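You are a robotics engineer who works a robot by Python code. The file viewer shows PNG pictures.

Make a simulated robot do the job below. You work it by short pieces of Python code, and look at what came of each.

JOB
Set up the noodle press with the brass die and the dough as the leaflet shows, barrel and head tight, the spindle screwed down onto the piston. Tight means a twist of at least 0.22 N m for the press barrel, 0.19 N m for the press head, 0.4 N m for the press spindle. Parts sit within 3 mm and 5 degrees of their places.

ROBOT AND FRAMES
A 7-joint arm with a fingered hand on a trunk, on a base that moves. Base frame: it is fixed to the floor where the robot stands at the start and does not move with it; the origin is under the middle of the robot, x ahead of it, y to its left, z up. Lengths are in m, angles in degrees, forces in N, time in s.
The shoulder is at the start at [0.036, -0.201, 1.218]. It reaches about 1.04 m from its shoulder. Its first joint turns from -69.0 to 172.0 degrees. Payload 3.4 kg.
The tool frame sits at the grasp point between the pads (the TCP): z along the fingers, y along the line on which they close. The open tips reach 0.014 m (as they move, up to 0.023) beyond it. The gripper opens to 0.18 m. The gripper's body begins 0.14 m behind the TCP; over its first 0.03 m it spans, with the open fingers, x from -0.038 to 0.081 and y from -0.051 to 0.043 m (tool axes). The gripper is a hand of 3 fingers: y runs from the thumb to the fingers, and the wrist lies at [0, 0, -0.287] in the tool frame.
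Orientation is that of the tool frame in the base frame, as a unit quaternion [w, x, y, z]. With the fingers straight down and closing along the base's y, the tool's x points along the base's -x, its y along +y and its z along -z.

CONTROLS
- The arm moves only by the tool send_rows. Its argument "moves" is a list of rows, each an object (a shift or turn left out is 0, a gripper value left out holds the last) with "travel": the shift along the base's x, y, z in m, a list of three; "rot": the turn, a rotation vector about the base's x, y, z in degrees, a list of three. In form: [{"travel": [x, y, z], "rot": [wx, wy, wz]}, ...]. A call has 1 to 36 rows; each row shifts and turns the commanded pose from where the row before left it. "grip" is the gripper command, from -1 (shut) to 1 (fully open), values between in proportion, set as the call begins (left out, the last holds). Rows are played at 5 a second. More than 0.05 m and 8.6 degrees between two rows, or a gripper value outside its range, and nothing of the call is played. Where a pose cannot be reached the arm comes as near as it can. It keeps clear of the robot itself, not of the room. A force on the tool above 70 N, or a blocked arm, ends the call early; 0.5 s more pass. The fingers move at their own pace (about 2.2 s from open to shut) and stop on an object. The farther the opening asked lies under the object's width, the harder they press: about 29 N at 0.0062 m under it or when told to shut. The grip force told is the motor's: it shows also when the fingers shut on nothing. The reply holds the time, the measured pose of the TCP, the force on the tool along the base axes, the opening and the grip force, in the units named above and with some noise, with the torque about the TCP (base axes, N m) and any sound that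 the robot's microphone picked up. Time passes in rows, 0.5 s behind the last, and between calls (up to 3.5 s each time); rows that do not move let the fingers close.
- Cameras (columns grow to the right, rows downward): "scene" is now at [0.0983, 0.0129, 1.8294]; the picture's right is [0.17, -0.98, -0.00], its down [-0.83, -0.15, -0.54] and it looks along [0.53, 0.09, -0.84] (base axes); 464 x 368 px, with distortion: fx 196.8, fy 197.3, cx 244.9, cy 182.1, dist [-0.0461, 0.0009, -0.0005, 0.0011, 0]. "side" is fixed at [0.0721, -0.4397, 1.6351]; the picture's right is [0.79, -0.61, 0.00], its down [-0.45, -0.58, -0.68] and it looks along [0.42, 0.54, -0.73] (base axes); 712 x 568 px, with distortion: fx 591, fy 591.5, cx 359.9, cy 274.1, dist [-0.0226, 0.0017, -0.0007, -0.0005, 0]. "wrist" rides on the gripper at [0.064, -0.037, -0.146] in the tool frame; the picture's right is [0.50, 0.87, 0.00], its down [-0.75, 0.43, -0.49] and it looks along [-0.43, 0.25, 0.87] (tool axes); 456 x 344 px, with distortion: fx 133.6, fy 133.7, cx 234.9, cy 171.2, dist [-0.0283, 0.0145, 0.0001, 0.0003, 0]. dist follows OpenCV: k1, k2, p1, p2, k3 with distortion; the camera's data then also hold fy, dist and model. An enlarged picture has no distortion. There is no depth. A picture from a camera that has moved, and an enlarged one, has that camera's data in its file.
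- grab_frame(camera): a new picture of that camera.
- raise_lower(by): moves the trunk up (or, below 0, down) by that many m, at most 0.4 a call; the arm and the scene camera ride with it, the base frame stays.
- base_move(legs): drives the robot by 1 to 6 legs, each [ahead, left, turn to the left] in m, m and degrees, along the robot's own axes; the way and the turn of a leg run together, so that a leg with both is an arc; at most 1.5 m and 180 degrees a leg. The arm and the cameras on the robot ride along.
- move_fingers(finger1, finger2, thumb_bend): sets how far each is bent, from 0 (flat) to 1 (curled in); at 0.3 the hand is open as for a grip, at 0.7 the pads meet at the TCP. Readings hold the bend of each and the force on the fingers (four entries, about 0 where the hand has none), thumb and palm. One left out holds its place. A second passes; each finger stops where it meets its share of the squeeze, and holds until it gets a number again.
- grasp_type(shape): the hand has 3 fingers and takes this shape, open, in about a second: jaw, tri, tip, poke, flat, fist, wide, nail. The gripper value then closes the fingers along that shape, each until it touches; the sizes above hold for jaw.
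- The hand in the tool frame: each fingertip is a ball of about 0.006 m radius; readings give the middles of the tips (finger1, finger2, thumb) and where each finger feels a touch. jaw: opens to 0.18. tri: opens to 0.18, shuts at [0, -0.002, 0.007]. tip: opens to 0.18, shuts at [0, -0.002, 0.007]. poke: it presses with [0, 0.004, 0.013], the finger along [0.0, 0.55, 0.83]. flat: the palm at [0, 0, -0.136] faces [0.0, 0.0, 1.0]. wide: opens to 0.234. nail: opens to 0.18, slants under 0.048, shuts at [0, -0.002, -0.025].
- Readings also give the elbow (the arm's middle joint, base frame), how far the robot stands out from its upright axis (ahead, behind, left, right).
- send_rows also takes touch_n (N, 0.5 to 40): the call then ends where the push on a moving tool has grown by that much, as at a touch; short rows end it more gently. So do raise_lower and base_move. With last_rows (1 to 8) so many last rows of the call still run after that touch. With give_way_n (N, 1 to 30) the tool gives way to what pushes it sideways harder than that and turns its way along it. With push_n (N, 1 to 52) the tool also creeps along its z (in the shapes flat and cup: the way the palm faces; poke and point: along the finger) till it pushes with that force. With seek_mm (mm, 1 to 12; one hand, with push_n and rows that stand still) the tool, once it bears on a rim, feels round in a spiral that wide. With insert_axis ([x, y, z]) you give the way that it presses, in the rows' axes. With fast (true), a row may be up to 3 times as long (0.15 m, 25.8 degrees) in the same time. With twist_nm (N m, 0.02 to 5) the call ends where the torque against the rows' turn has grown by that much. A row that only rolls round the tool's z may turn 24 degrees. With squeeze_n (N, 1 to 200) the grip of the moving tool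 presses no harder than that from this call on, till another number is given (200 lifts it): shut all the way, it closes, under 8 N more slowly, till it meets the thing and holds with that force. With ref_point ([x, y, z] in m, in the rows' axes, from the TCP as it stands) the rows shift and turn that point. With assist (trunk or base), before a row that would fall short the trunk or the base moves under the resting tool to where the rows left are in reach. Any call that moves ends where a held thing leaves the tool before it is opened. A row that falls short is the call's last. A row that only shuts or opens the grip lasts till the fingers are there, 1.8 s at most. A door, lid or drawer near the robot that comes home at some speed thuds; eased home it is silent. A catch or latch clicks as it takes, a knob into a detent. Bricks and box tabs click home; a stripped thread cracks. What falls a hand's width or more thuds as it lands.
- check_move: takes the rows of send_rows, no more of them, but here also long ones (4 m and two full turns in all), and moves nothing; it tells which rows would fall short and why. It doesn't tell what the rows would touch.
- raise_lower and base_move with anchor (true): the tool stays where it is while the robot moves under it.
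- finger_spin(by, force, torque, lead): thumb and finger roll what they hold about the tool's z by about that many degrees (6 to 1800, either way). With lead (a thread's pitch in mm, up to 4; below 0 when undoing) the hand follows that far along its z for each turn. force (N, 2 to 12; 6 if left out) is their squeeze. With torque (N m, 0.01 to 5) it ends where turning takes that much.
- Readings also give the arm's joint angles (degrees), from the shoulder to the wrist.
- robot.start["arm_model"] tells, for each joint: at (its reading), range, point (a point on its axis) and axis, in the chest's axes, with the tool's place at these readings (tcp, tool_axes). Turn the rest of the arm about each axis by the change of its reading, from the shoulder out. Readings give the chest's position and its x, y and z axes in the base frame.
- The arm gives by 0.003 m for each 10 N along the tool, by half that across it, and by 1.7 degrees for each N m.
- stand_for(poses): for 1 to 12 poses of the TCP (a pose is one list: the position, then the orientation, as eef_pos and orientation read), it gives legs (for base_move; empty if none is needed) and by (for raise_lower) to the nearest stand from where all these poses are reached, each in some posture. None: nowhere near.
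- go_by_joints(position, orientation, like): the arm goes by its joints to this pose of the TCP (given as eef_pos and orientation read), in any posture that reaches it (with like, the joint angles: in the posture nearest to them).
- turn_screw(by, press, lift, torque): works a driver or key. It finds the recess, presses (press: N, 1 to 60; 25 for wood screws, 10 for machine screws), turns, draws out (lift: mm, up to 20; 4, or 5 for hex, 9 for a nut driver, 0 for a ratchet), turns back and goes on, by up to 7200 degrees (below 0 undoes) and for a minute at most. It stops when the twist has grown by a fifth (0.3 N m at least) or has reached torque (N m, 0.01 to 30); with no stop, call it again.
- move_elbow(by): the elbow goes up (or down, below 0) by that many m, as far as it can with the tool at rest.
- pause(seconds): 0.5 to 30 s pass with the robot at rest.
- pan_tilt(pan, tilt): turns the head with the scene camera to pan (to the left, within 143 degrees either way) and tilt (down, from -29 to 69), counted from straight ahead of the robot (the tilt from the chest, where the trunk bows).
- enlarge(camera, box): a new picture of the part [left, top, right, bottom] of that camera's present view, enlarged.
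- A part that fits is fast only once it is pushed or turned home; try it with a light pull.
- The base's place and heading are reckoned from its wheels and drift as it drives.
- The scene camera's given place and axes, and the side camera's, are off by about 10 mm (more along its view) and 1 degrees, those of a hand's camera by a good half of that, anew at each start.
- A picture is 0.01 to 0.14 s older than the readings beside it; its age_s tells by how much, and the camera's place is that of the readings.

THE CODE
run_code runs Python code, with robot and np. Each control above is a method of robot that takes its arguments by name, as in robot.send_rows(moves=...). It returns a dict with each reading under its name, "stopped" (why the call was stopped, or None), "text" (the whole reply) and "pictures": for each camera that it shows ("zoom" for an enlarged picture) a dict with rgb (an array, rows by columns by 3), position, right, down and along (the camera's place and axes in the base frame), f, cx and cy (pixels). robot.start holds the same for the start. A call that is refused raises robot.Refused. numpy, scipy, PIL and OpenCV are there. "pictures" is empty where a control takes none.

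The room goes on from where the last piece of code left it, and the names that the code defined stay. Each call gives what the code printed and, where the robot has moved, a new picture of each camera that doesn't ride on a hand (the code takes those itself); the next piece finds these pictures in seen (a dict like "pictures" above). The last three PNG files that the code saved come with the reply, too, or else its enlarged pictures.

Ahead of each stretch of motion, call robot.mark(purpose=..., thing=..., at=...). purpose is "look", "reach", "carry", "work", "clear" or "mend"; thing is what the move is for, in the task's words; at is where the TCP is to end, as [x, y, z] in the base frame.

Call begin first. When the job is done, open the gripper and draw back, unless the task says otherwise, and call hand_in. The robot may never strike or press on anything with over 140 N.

Request:
begin()

```text
The code runs in /workdir/runs/start0.
time_s: 0.0
eef_pos: [0.2601, 0.2523, 1.1089]
orientation: [-0.001, 0.0, 1.0, 0.0]
ft_force: [-0.7, -0.3, -0.2]
wrist_torque: [0.01, 0.02, 0.0]
finger_gap: 0.1798
gripper_force: 0.1
shape: jaw
bend: [0.3, 0.3, 0.3]
finger forces: [0.0, 0.0, 0.0, 0.0, 0.1, 0.0]
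fingertips: [[0.084, 0.0482, 0.0076], [-0.0834, 0.0481, 0.0078], [0.0001, -0.096, 0.0065]]
joint angles: [110.5, -14.3, -77.3, 87.5, -73.3, 98.7, -165.0]
elbow: [0.3806, -0.0749, 1.3354]
trunk travel left (down, up): [-0.325, 0.217]
robot x, y, heading: [-0.0, 0.0002, 0.0]
stands out: [0.459, 0.255, 0.312, 0.273]
chest position: [0.0189, 0.0005, 1.2187]
chest axes: [[0.9985, 0.0, -0.055], [0.0, 1.0, 0.0004], [0.055, -0.0004, 0.9985]]
head pan, tilt: [10.0, 57.1]
at 0 s; pictures: scene, side
```

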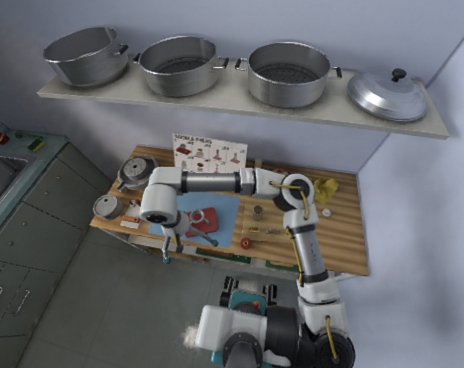

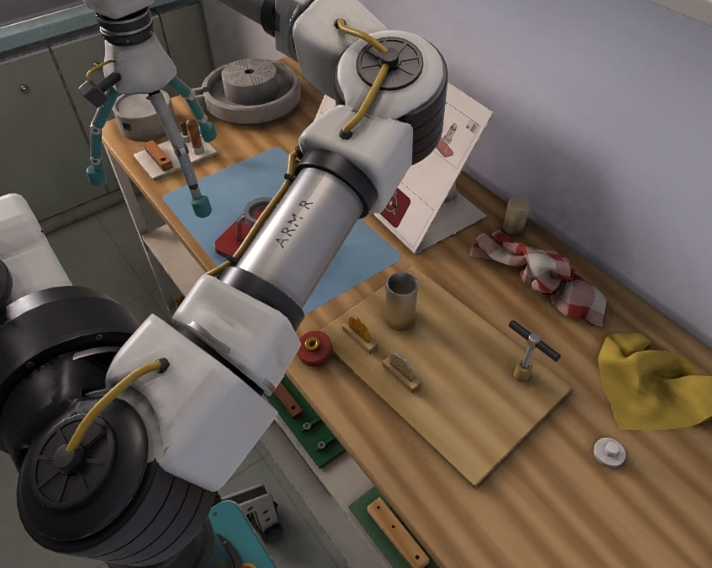

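```python
from PIL import Image
import json
print({k:v for k,v in robot.start.items() if k not in('pictures','text')})
def save(p,name):
    Image.fromarray(p['rgb']).save(name)
r=robot.enlarge(camera='scene',box=[165,125,255,180])
print(r.keys())
p=r['pictures']['zoom']; print({k:v for k,v in p.items() if k!='rgb'}, p['rgb'].shape)
save(p,'a.png')
r=robot.enlarge(camera='scene',box=[150,170,340,270]);save(r['pictures']['zoom'],'b.png')
r=robot.grab_frame(camera='wrist');save(r['pictures']['wrist'],'c.png')
```

```text
{'stopped': None, 'time_s': 0.0, 'eef_pos': [0.2601, 0.2523, 1.1089], 'orientation': [-0.001, 0.0, 1.0, 0.0], 'ft_force': [-0.7, -0.3, -0.2], 'wrist_torque': [0.01, 0.02, 0.0], 'finger_gap': 0.1798, 'gripper_force': 0.1, 'shape': 'jaw', 'bend': [0.3, 0.3, 0.3], 'finger forces': [0.0, 0.0, 0.0, 0.0, 0.1, 0.0], 'fingertips': [[0.084, 0.0482, 0.0076], [-0.0834, 0.0481, 0.0078], [0.0001, -0.096, 0.0065]], 'joint angles': [110.5, -14.3, -77.3, 87.5, -73.3, 98.7, -165.0], 'elbow': [0.3806, -0.0749, 1.3354], 'trunk travel left (down, up)': [-0.325, 0.217], 'robot x, y, heading': [-0.0, 0.0002, 0.0], 'stands out': [0.459, 0.255, 0.312, 0.273], 'chest position': [0.0189, 0.0005, 1.2187], 'chest axes': [[0.9985, 0.0, -0.055], [0.0, 1.0, 0.0004], [0.055, -0.0004, 0.9985]], 'head pan, tilt': [10.0, 57.1], 'arm_model': {'at': [110.48, -14.26, -77.26, 87.54, -73.29, 98.67, -165.01], 'range': [[-66.0, 170.0], [-23.0, 147.0], [-147.0, 147.0], [2.0, 144.0], [-164.0, 164.0], [-115.0, 115.0], [-172.0, 172.0]], 'point': [[0.0165, -0.1256, 0.0005], [0.0165, -0.2005, 0.0005], [0.1212, -0.1721, 0.0399], [0.3558, -0.0753, 0.1358], [0.3554, 0.0398, 0.1621], [0.2277, 0.2533, 0.1913], [0.2308, 0.2533, 0.1364]], 'axis': [[0.0, -1.0, 0.0004], [0.3525, -0.0003, -0.9358], [0.907, 0.2465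, 0.3416], [-0.293, -0.2134, 0.932], [-0.2635, 0.9551, 0.1359], [-0.9645, -0.2584, -0.0539], [0.0559, -0.0004, -0.9984]], 'slides': [False, False, False, False, False, False, False], 'tcp': [0.2438, 0.2532, -0.0954], 'tool_axes': [[-0.9984, 0.0002, -0.0559], [0.0002, 1.0, -0.0004], [0.0559, -0.0004, -0.9984]]}}
dict_keys(['stopped', 'text', '5.09 times; it has an f, cx and cy of its own', 'pictures'])
{'position': array([0.0983, 0.0129, 1.8294]), 'right': array([ 1.740e-01, -9.848e-01, -8.000e-04]), 'down': array([-0.8283, -0.1459, -0.5409]), 'along': array([ 0.5326,  0.0948, -0.8411]), 'f': 1002.2, 'cx': 412.3, 'cy': 339.0, 'age_s': 0.045} (374, 464, 3)
at 0 s; pictures: a.png, b.png, c.png
```

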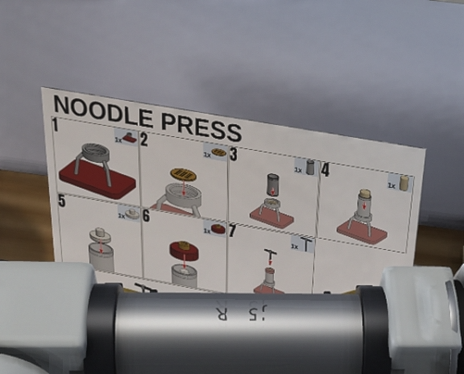

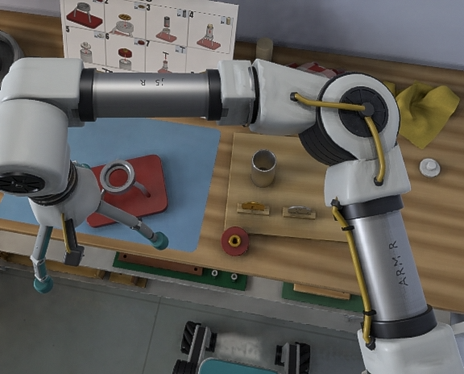

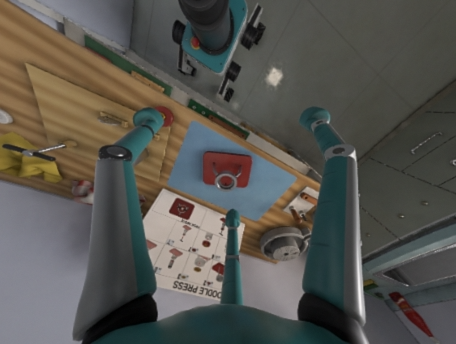

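```python
def zoom(cam,box,name=None,scale=2):
    r=robot.enlarge(camera=cam,box=list(box))
    p=r['pictures']['zoom']
    if name:
        im=Image.fromarray(p['rgb']); 
        if scale!=1: im=im.resize((int(im.width*scale),int(im.height*scale)),Image.BICUBIC)
        im.save(name)
    return p
p=zoom('scene',[170,135,215,171],'a.png')
p=zoom('scene',[205,135,250,171],'b.png')
p=zoom('wrist',[140,185,240,305],None)
im=Image.fromarray(p['rgb']).rotate(180);im.resize((im.width*2,im.height*2),Image.BICUBIC).save('c.png')
```

```text
at 0 s; pictures: a.png, b.png, c.png
```

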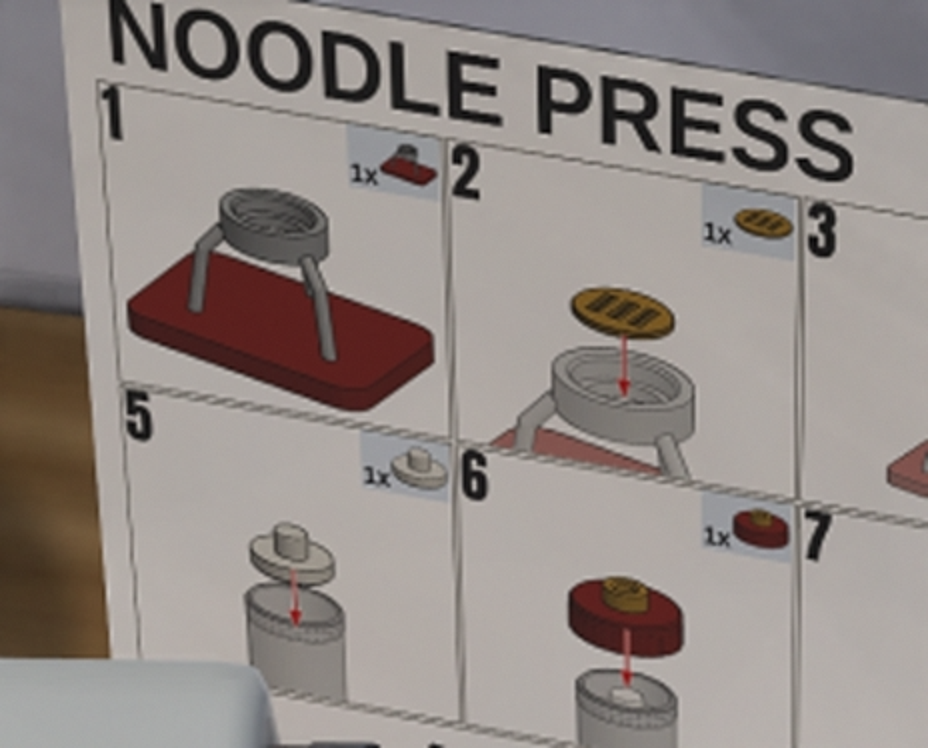

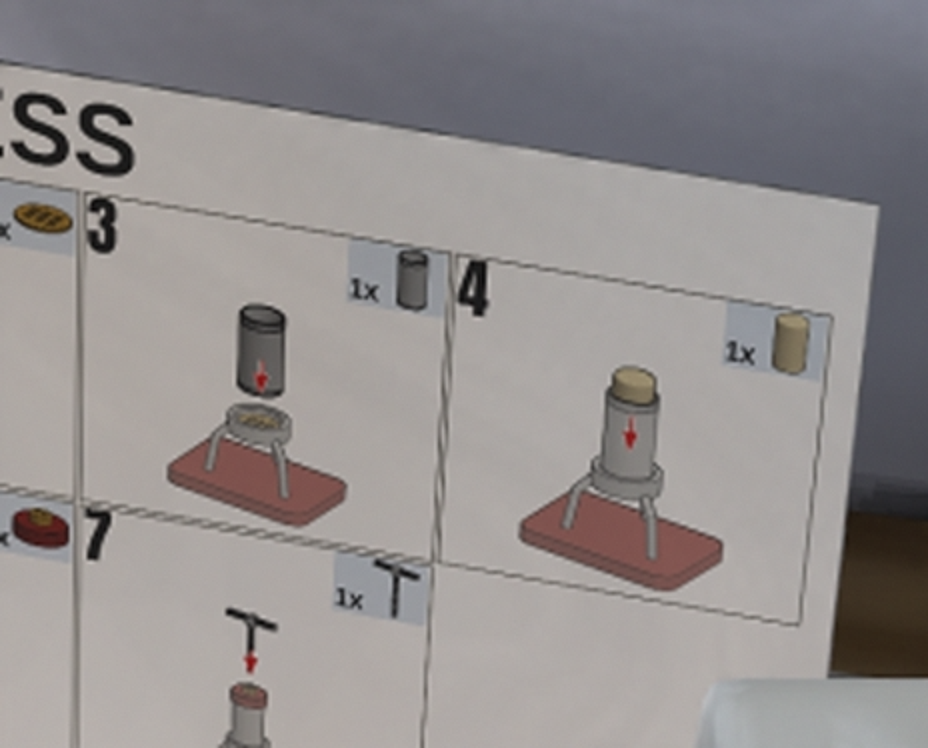

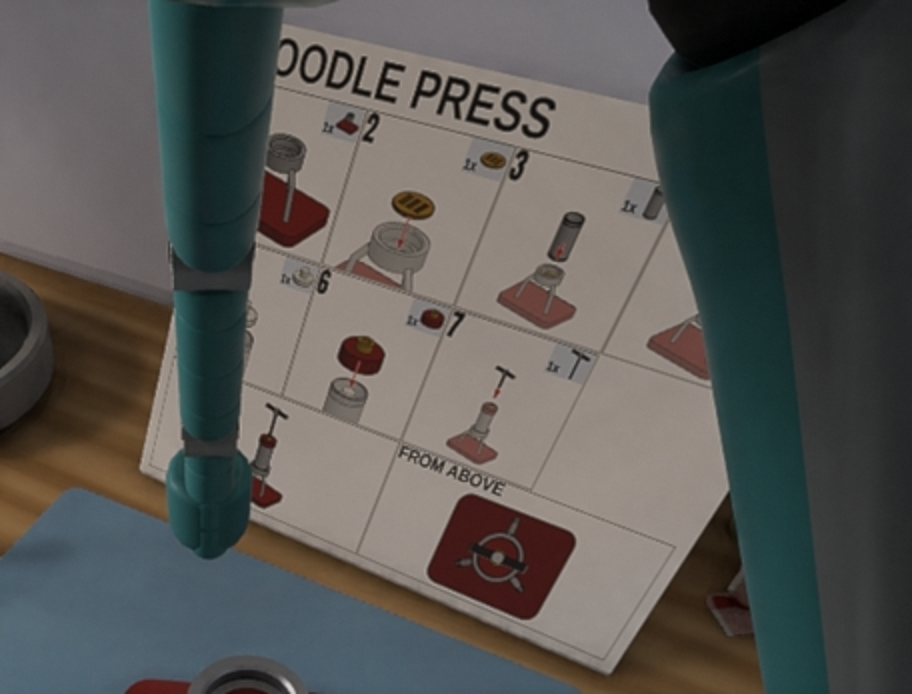

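```python
p=zoom('side',[285,260,445,400],'a.png',1.5)
p=zoom('side',[470,300,650,480],'b.png',1.5)
p=zoom('side',[430,160,570,290],'c.png',1.5)
```

```text
at 0 s; pictures: a.png, b.png, c.png
```

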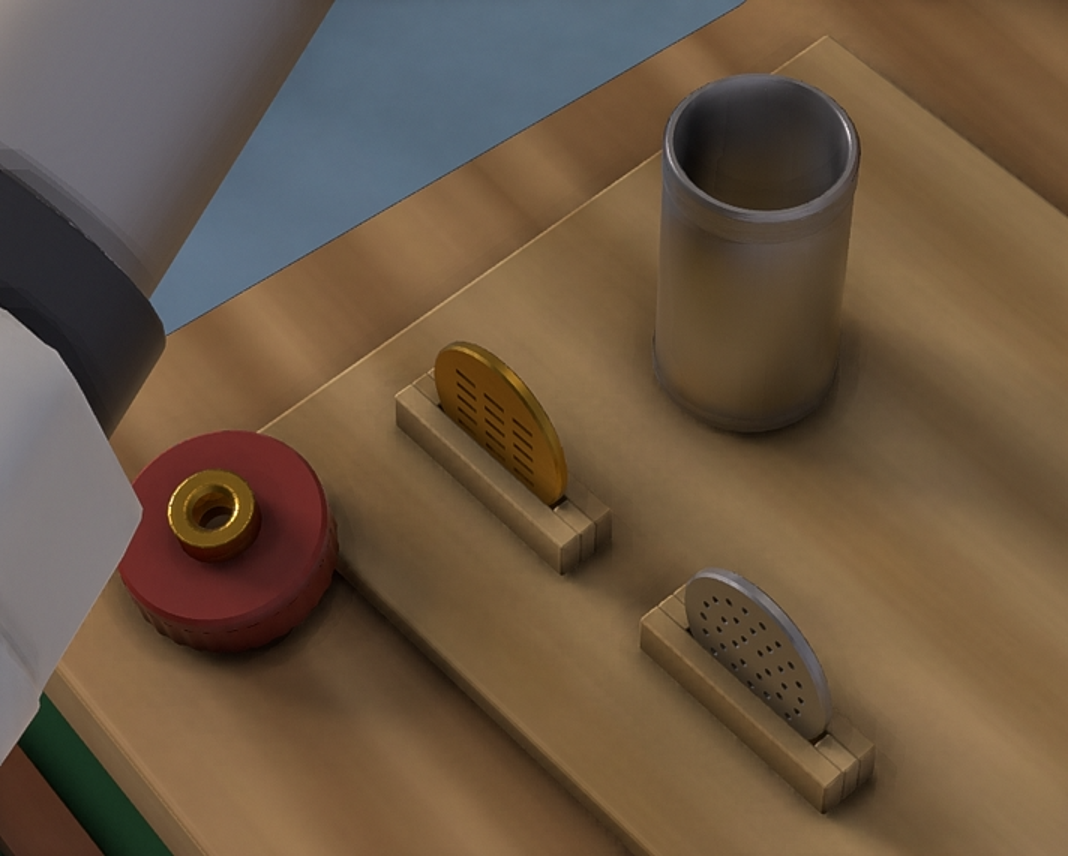

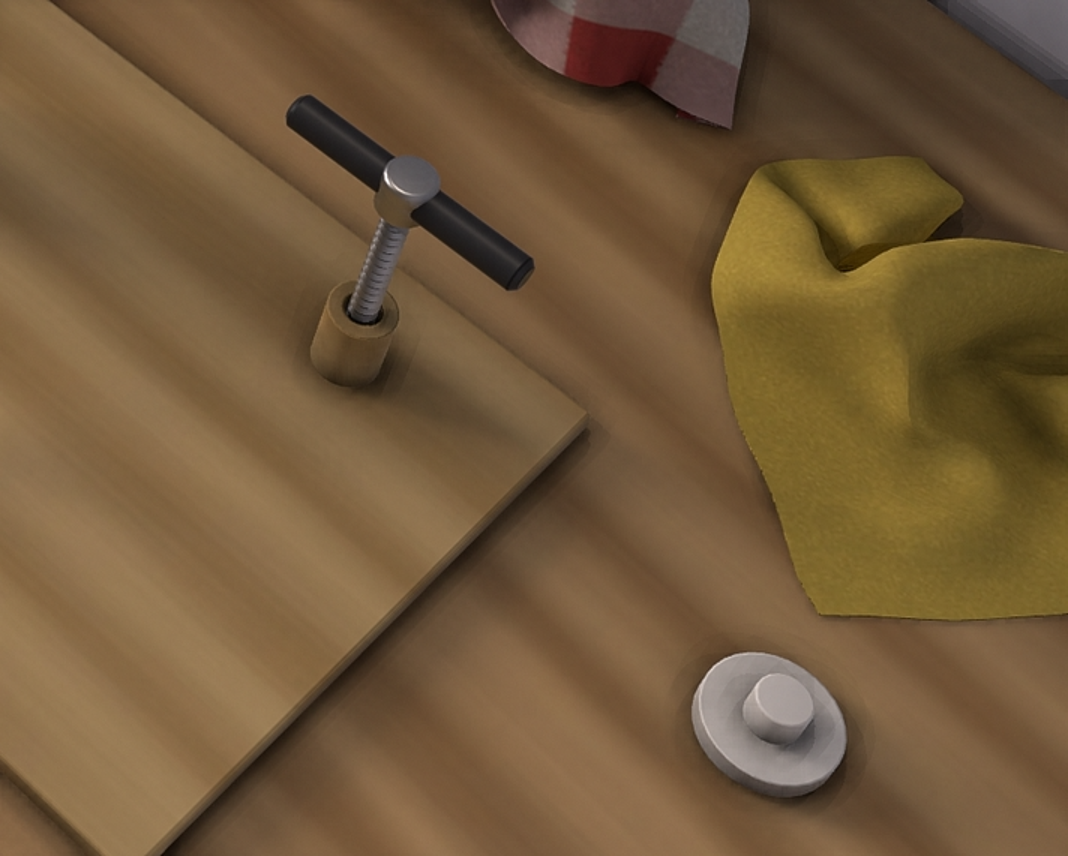

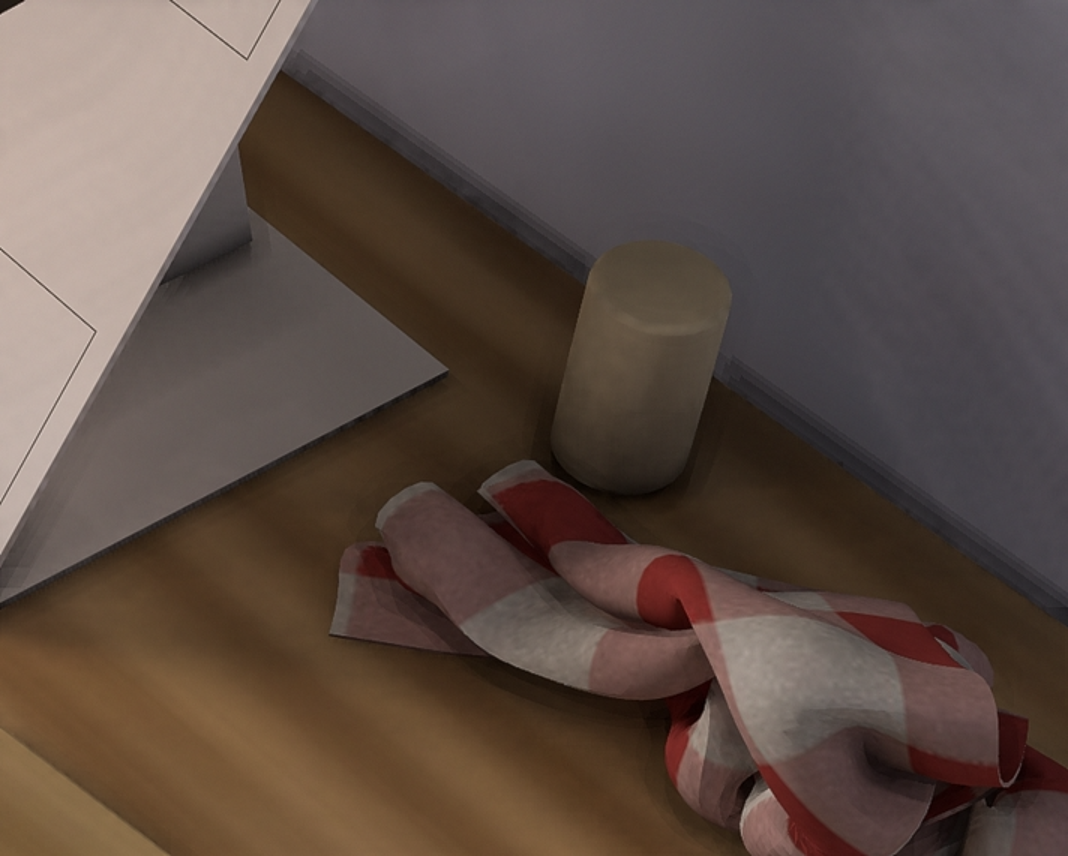

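```python
p=zoom('scene',[178,200,228,244],'a.png',2)
p=zoom('scene',[236,200,290,254],'b.png',2)
p=zoom('wrist',[195,140,260,200],'c.png',2)
```

```text
at 0 s; pictures: a.png, b.png, c.png
```

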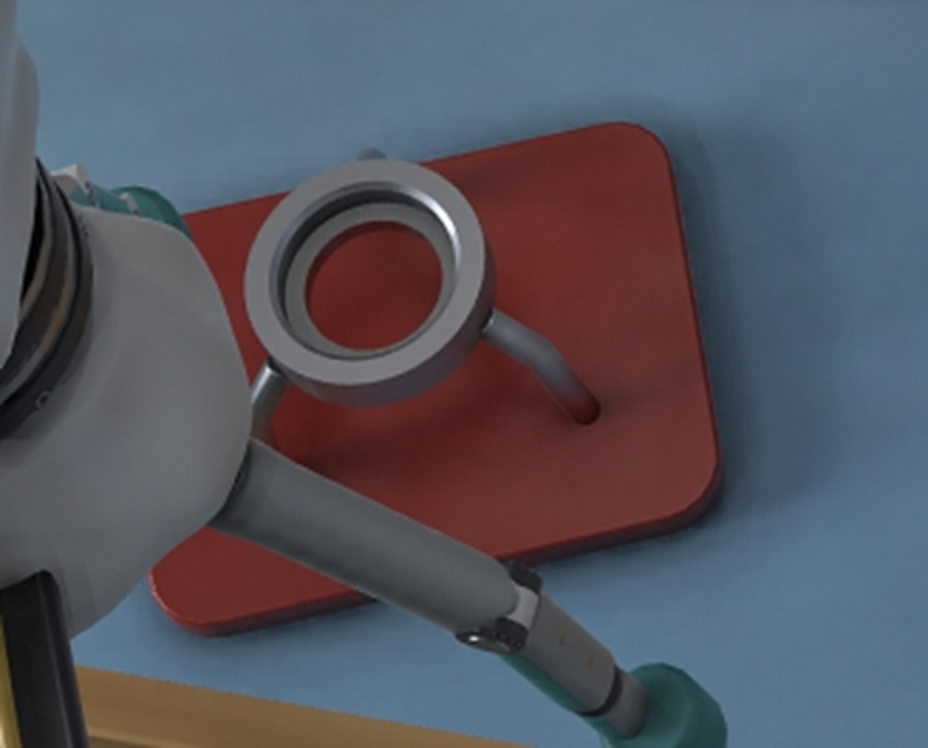

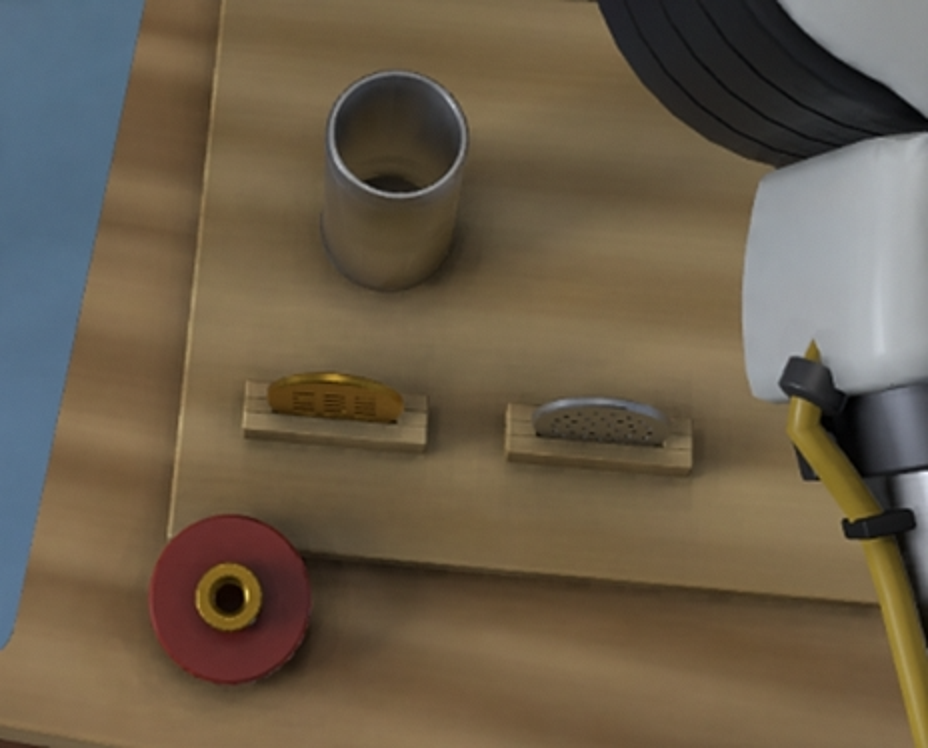

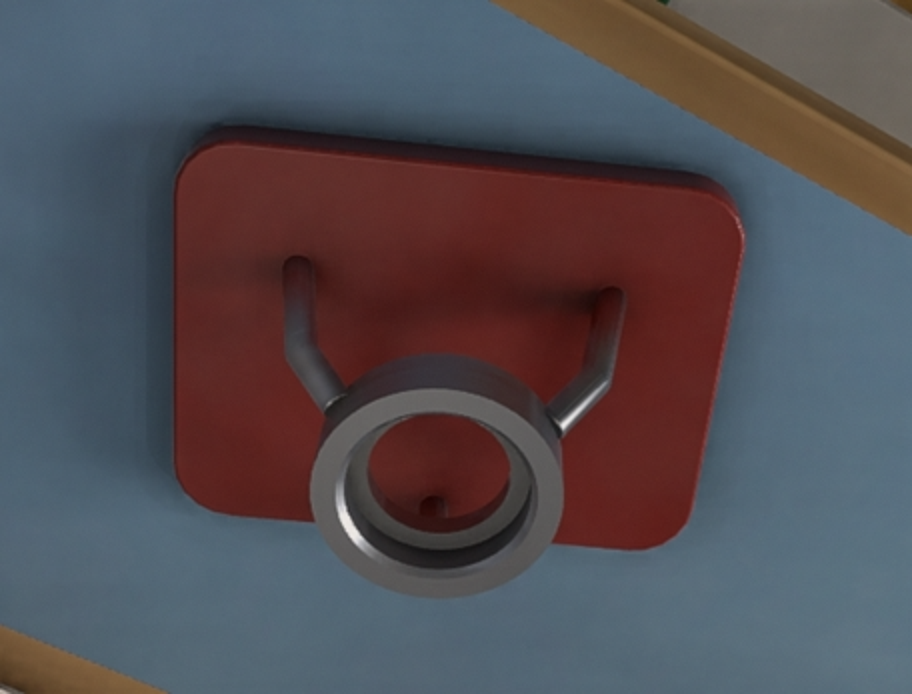

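```python
import cv2
from scipy.spatial.transform import Rotation as Rot
from scipy.optimize import least_squares
np.set_printoptions(precision=4,suppress=True,linewidth=160)
P={}
def Z(key,cam,box,name=None,scale=2):
    r=robot.enlarge(camera=cam,box=[float(b) for b in box])
    p=dict(r['pictures']['zoom']); p['cam']=cam
    rgb=p['rgb']
    if scale!=1:
        rgb=cv2.resize(rgb,None,fx=scale,fy=scale,interpolation=cv2.INTER_CUBIC)
        p['f']=p['f']*scale; p['cx']=(p['cx']+0.5)*scale-0.5; p['cy']=(p['cy']+0.5)*scale-0.5
    p['rgb']=rgb
    P[key]=p
    if name: Image.fromarray(rgb).save(name)
    return p
def ray(p,u,v):
    d=np.array(p['right'])*(u-p['cx'])/p['f']+np.array(p['down'])*(v-p['cy'])/p['f']+np.array(p['along'])
    return np.array(p['position']),d/np.linalg.norm(d)
def onz(p,u,v,z):
    o,d=ray(p,u,v); return o+d*(z-o[2])/d[2]
def proj(p,X):
    X=np.atleast_2d(X)-np.array(p['position'])
    zz=X@np.array(p['along'])
    return np.stack([p['cx']+p['f']*(X@np.array(p['right']))/zz,p['cy']+p['f']*(X@np.array(p['down']))/zz],1)
def tri(obs):
    A=np.zeros((3,3));b=np.zeros(3);R=[]
    for p,u,v in obs:
        o,d=ray(p,u,v);M=np.eye(3)-np.outer(d,d);A+=M;b+=M@o;R.append((o,M))
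    X=np.linalg.solve(A,b)
    return X,[round(float(np.linalg.norm(M@(X-o))),4) for o,M in R]
Z('sd1','side',[285,260,445,400],None,1.5)
Z('sd2','side',[470,300,650,480],None,1.5)
Z('sd3','side',[430,160,570,290],None,1.5)
Z('sc1','scene',[178,200,228,244],None,2)
Z('sc2','scene',[236,200,290,254],None,2)
Z('w1','wrist',[195,140,260,200],None,2)
print('barrel top',tri([(P['sd1'],762,143),(P['sc2'],398,133)]))
print('head top',tri([(P['sd1'],212,508),(P['sc2'],229,596)]))
print('ring',tri([(P['sc1'],366,272),(P['w1'],436,493)]))
print('holder corner',tri([(P['sd1'],561,543),(P['sc2'],426,428)]))
print('holder corner',tri([(P['sd1'],397,398),(P['sc2'],243,415)]))
print('holder2 corner',tri([(P['sd1'],824,783),(P['sc2'],692,457)]))
Z('sd4','side',[70,100,250,250],'a.png',1.5)
Z('sc3','scene',[270,150,350,225],'b.png',2)
Z('w2','wrist',[0,60,180,200],'c.png',2)
```

```text
barrel top (array([0.5177, 0.0207, 0.927 ]), [0.0022, 0.0022])
head top (array([0.361 , 0.0556, 0.8585]), [0.0023, 0.0023])
ring (array([0.4678, 0.3394, 0.8268]), [0.0066, 0.0066])
holder corner (array([ 0.4341, -0.0049,  0.8498]), [0.0051, 0.0051])
holder corner (array([0.4291, 0.0628, 0.8467]), [0.0043, 0.0043])
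holder2 corner (array([ 0.4407, -0.1031,  0.8492]), [0.0049, 0.0049])
at 0 s; pictures: a.png, b.png, c.png
```

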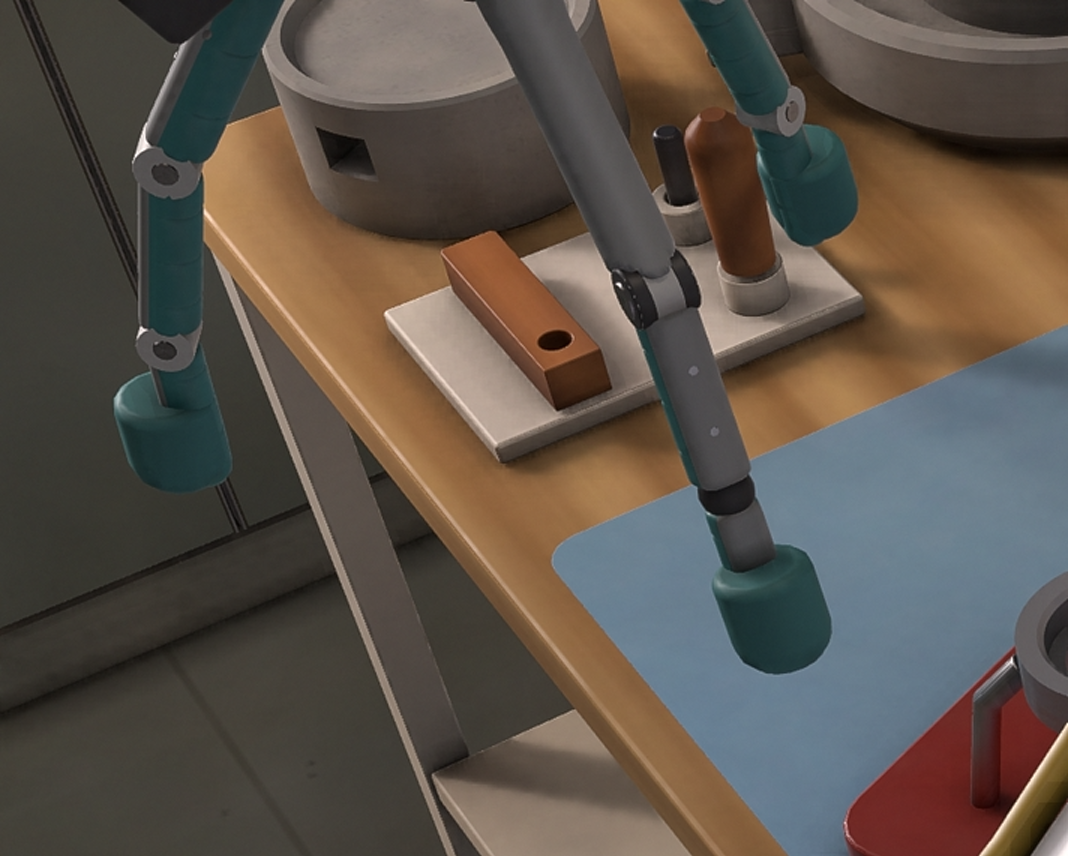

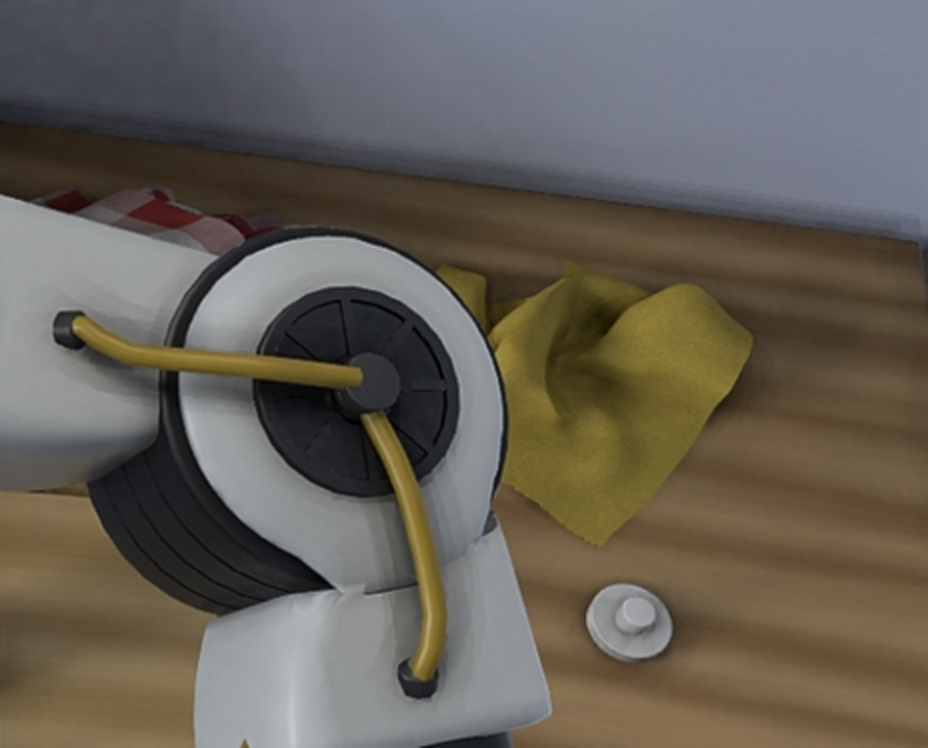

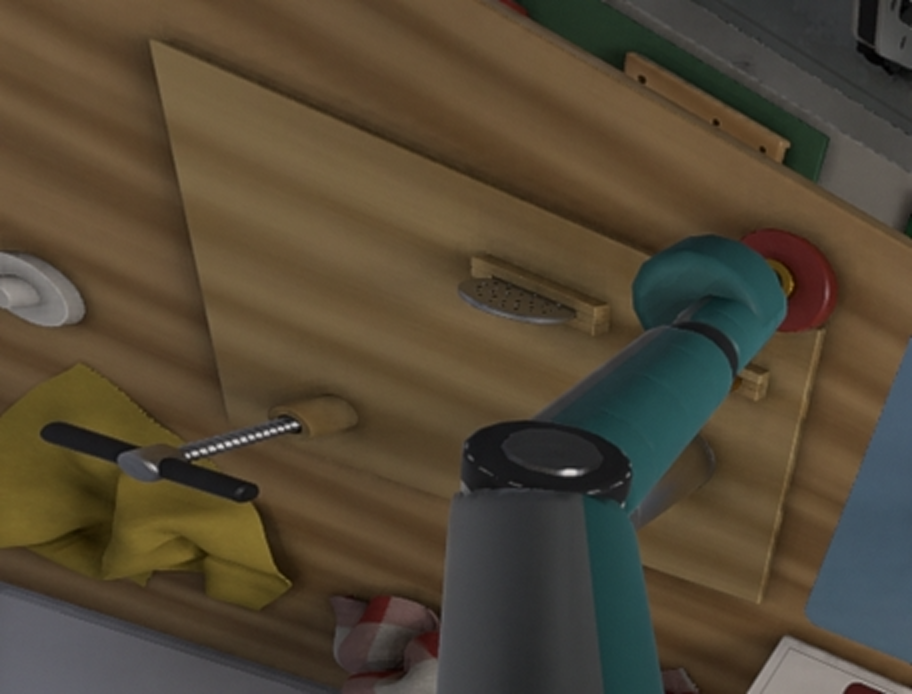

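```python
Z('t1','side',[60,0,250,230],'a.png',1.5)
Z('t2','wrist',[285,90,365,170],'b.png',2)
Z('t3','scene',[140,190,230,275],'c.png',2)
def T_of(r):
    q=r['orientation']; return np.array(r['eef_pos']),Rot.from_quat([q[1],q[2],q[3],q[0]]).as_matrix()
p0,R0=T_of(robot.start)
tips=np.array(robot.start['fingertips'])@R0.T+p0
for k in ['t1','t2','t3','sd4']: print(k,proj(P[k],tips), P[k]['f'])
print(robot.start['pictures']['side'].keys())
```

```text
t1 [[322.5498 721.8543]
 [717.7305 564.1643]
 [696.4832 830.6415]] 2179.5
t2 [[  327.296    284.2975]
 [ -333.501   1092.276 ]
 [-1001.8052   289.8282]] 1143.6
t3 [[323.7987 643.9541]
 [465.2223 258.5074]
 [723.3862 497.6388]] 1686.0
sd4 [[177.7463 535.8922]
 [785.8024 293.2579]
 [753.1097 703.2807]] 3353.5499999999997
dict_keys(['position', 'right', 'down', 'along', 'f', 'cx', 'cy', 'fy', 'dist', 'model', 'age_s', 'rgb'])
at 0 s; pictures: a.png, b.png, c.png
```

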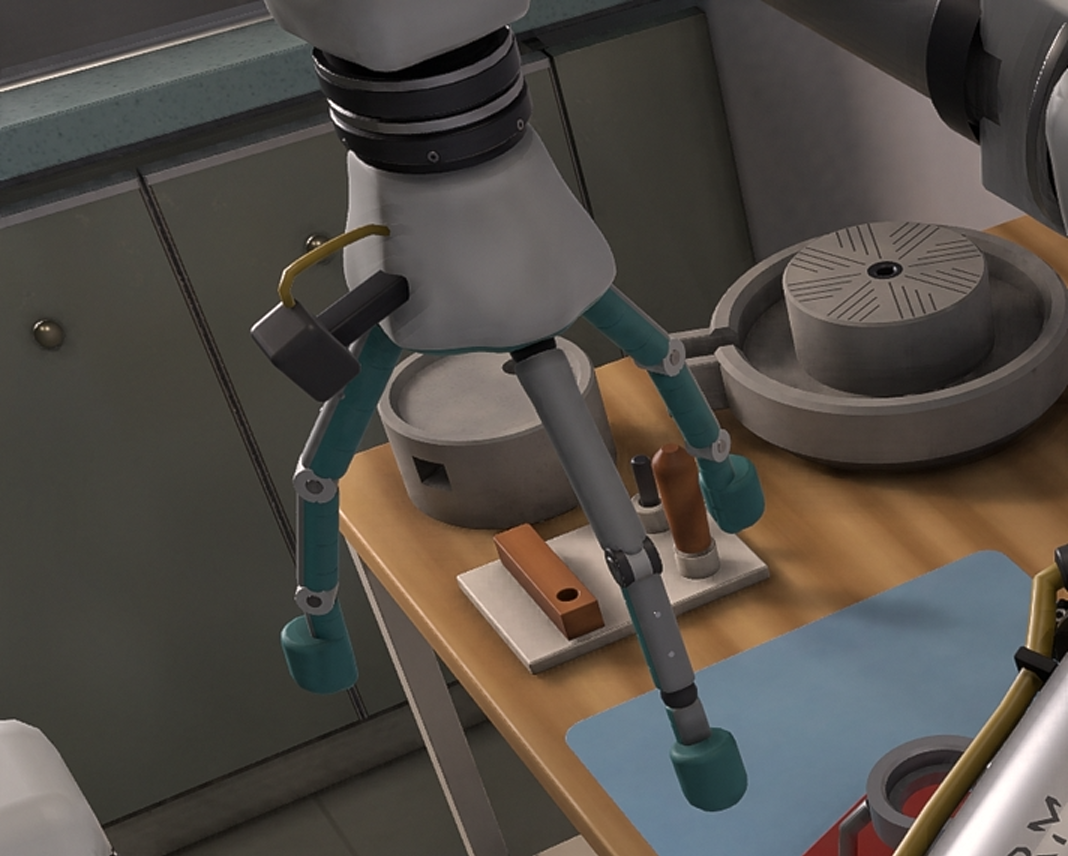

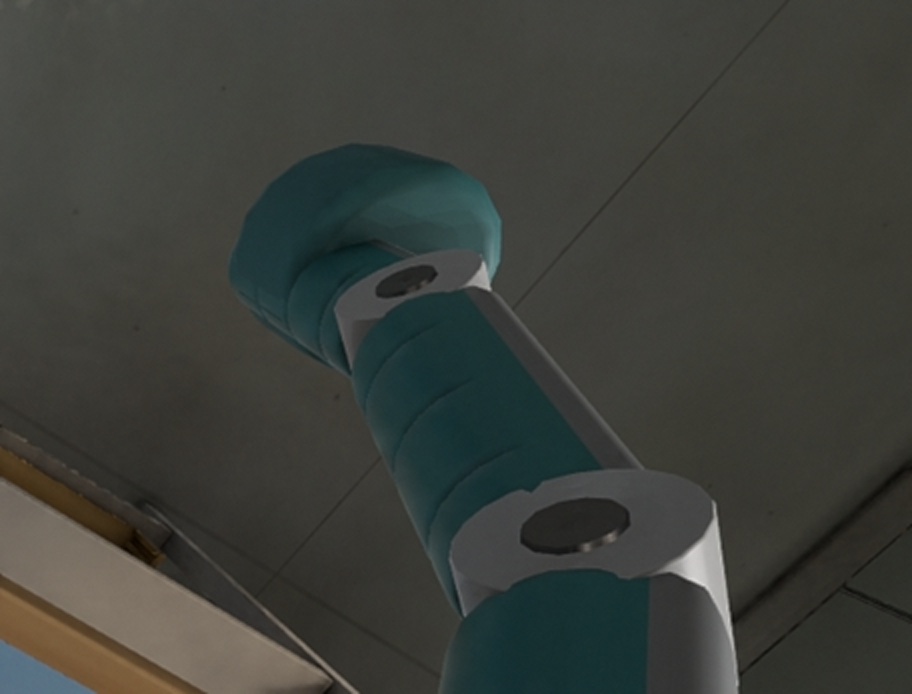

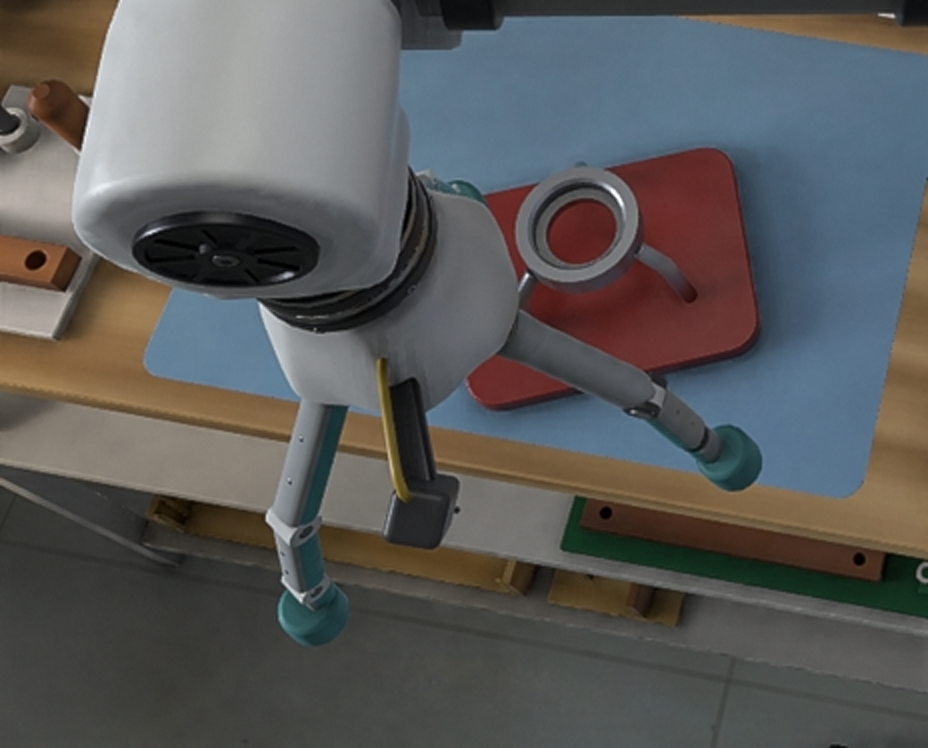

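```python
Z('die_s','side',[335,308,385,358],'a.png',1.5)
Z('die_c','scene',[243,220,267,240],'b.png',2)
Z('ring_s','side',[205,180,305,280],'c.png',1.5)
print([P[k]['f'] for k in ['die_s','die_c','ring_s']])
```

```text
[10111.2, 4999.8, 5059.950000000001]
at 0 s; pictures: a.png, b.png, c.png
```

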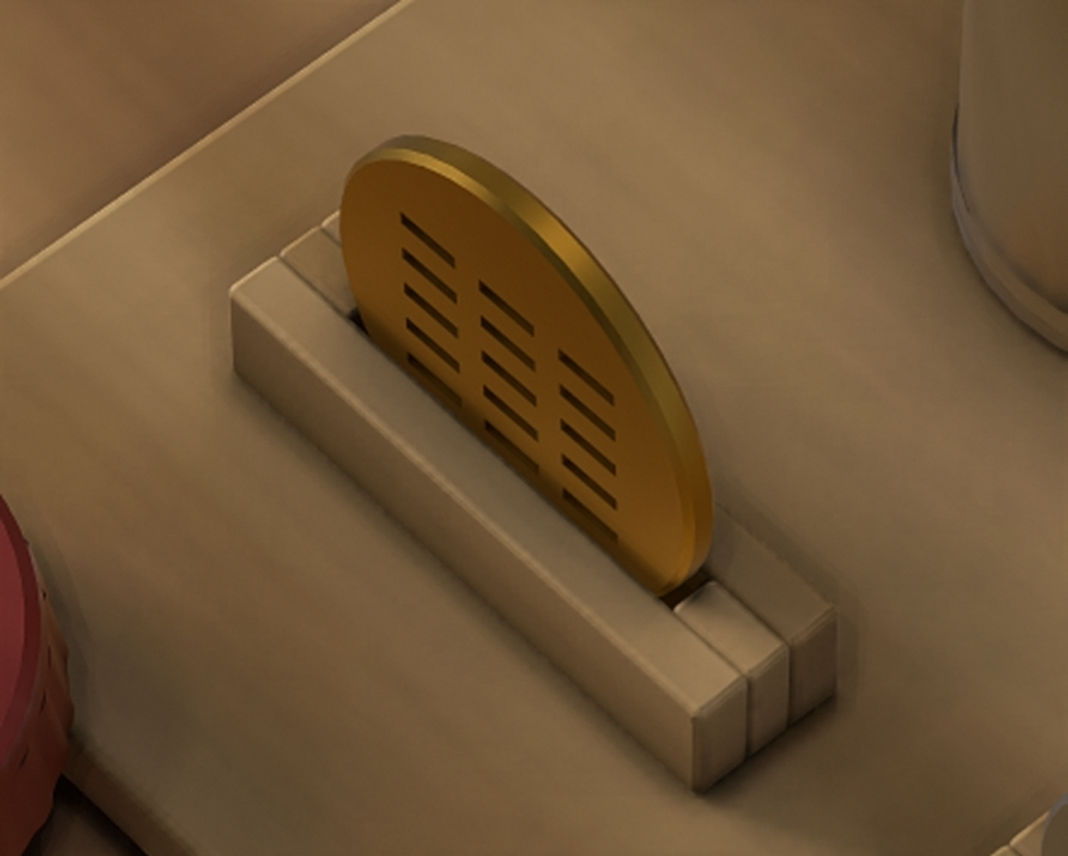

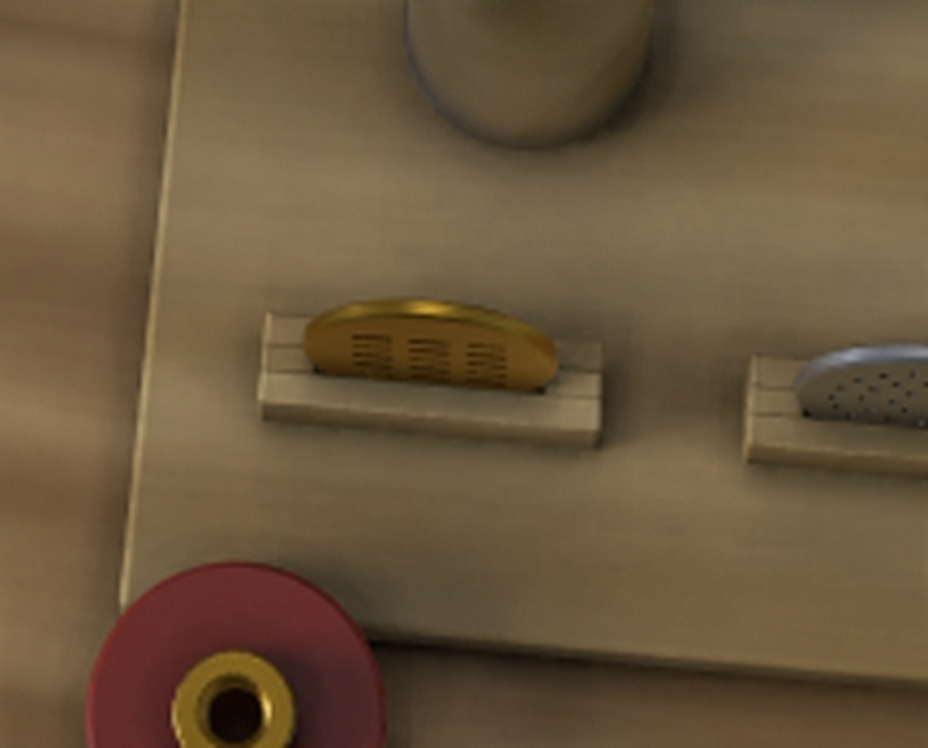

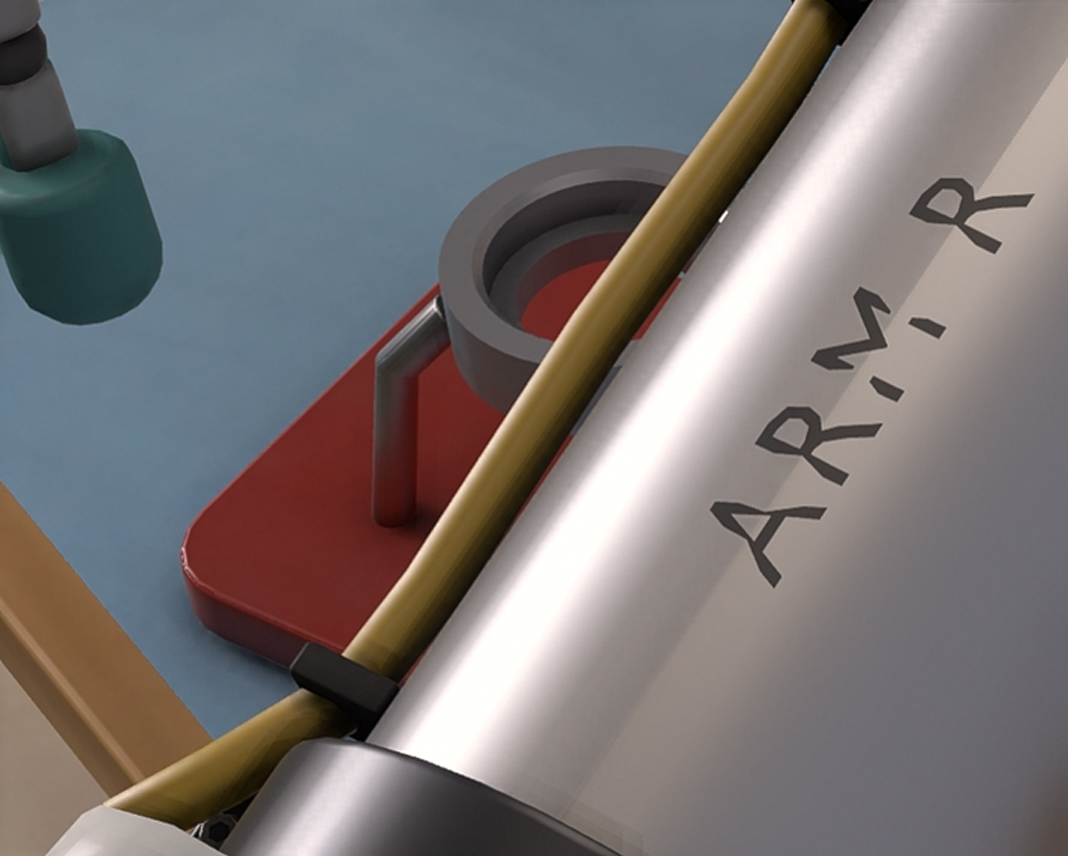

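```python
Z('w3','wrist',[255,170,335,270],'a.png',2)
Z('sc4','scene',[88,150,178,240],'b.png',2)
Z('sd5','side',[330,70,520,290],'c.png',1.5)
```

```text
at 0 s; pictures: a.png, b.png, c.png
```

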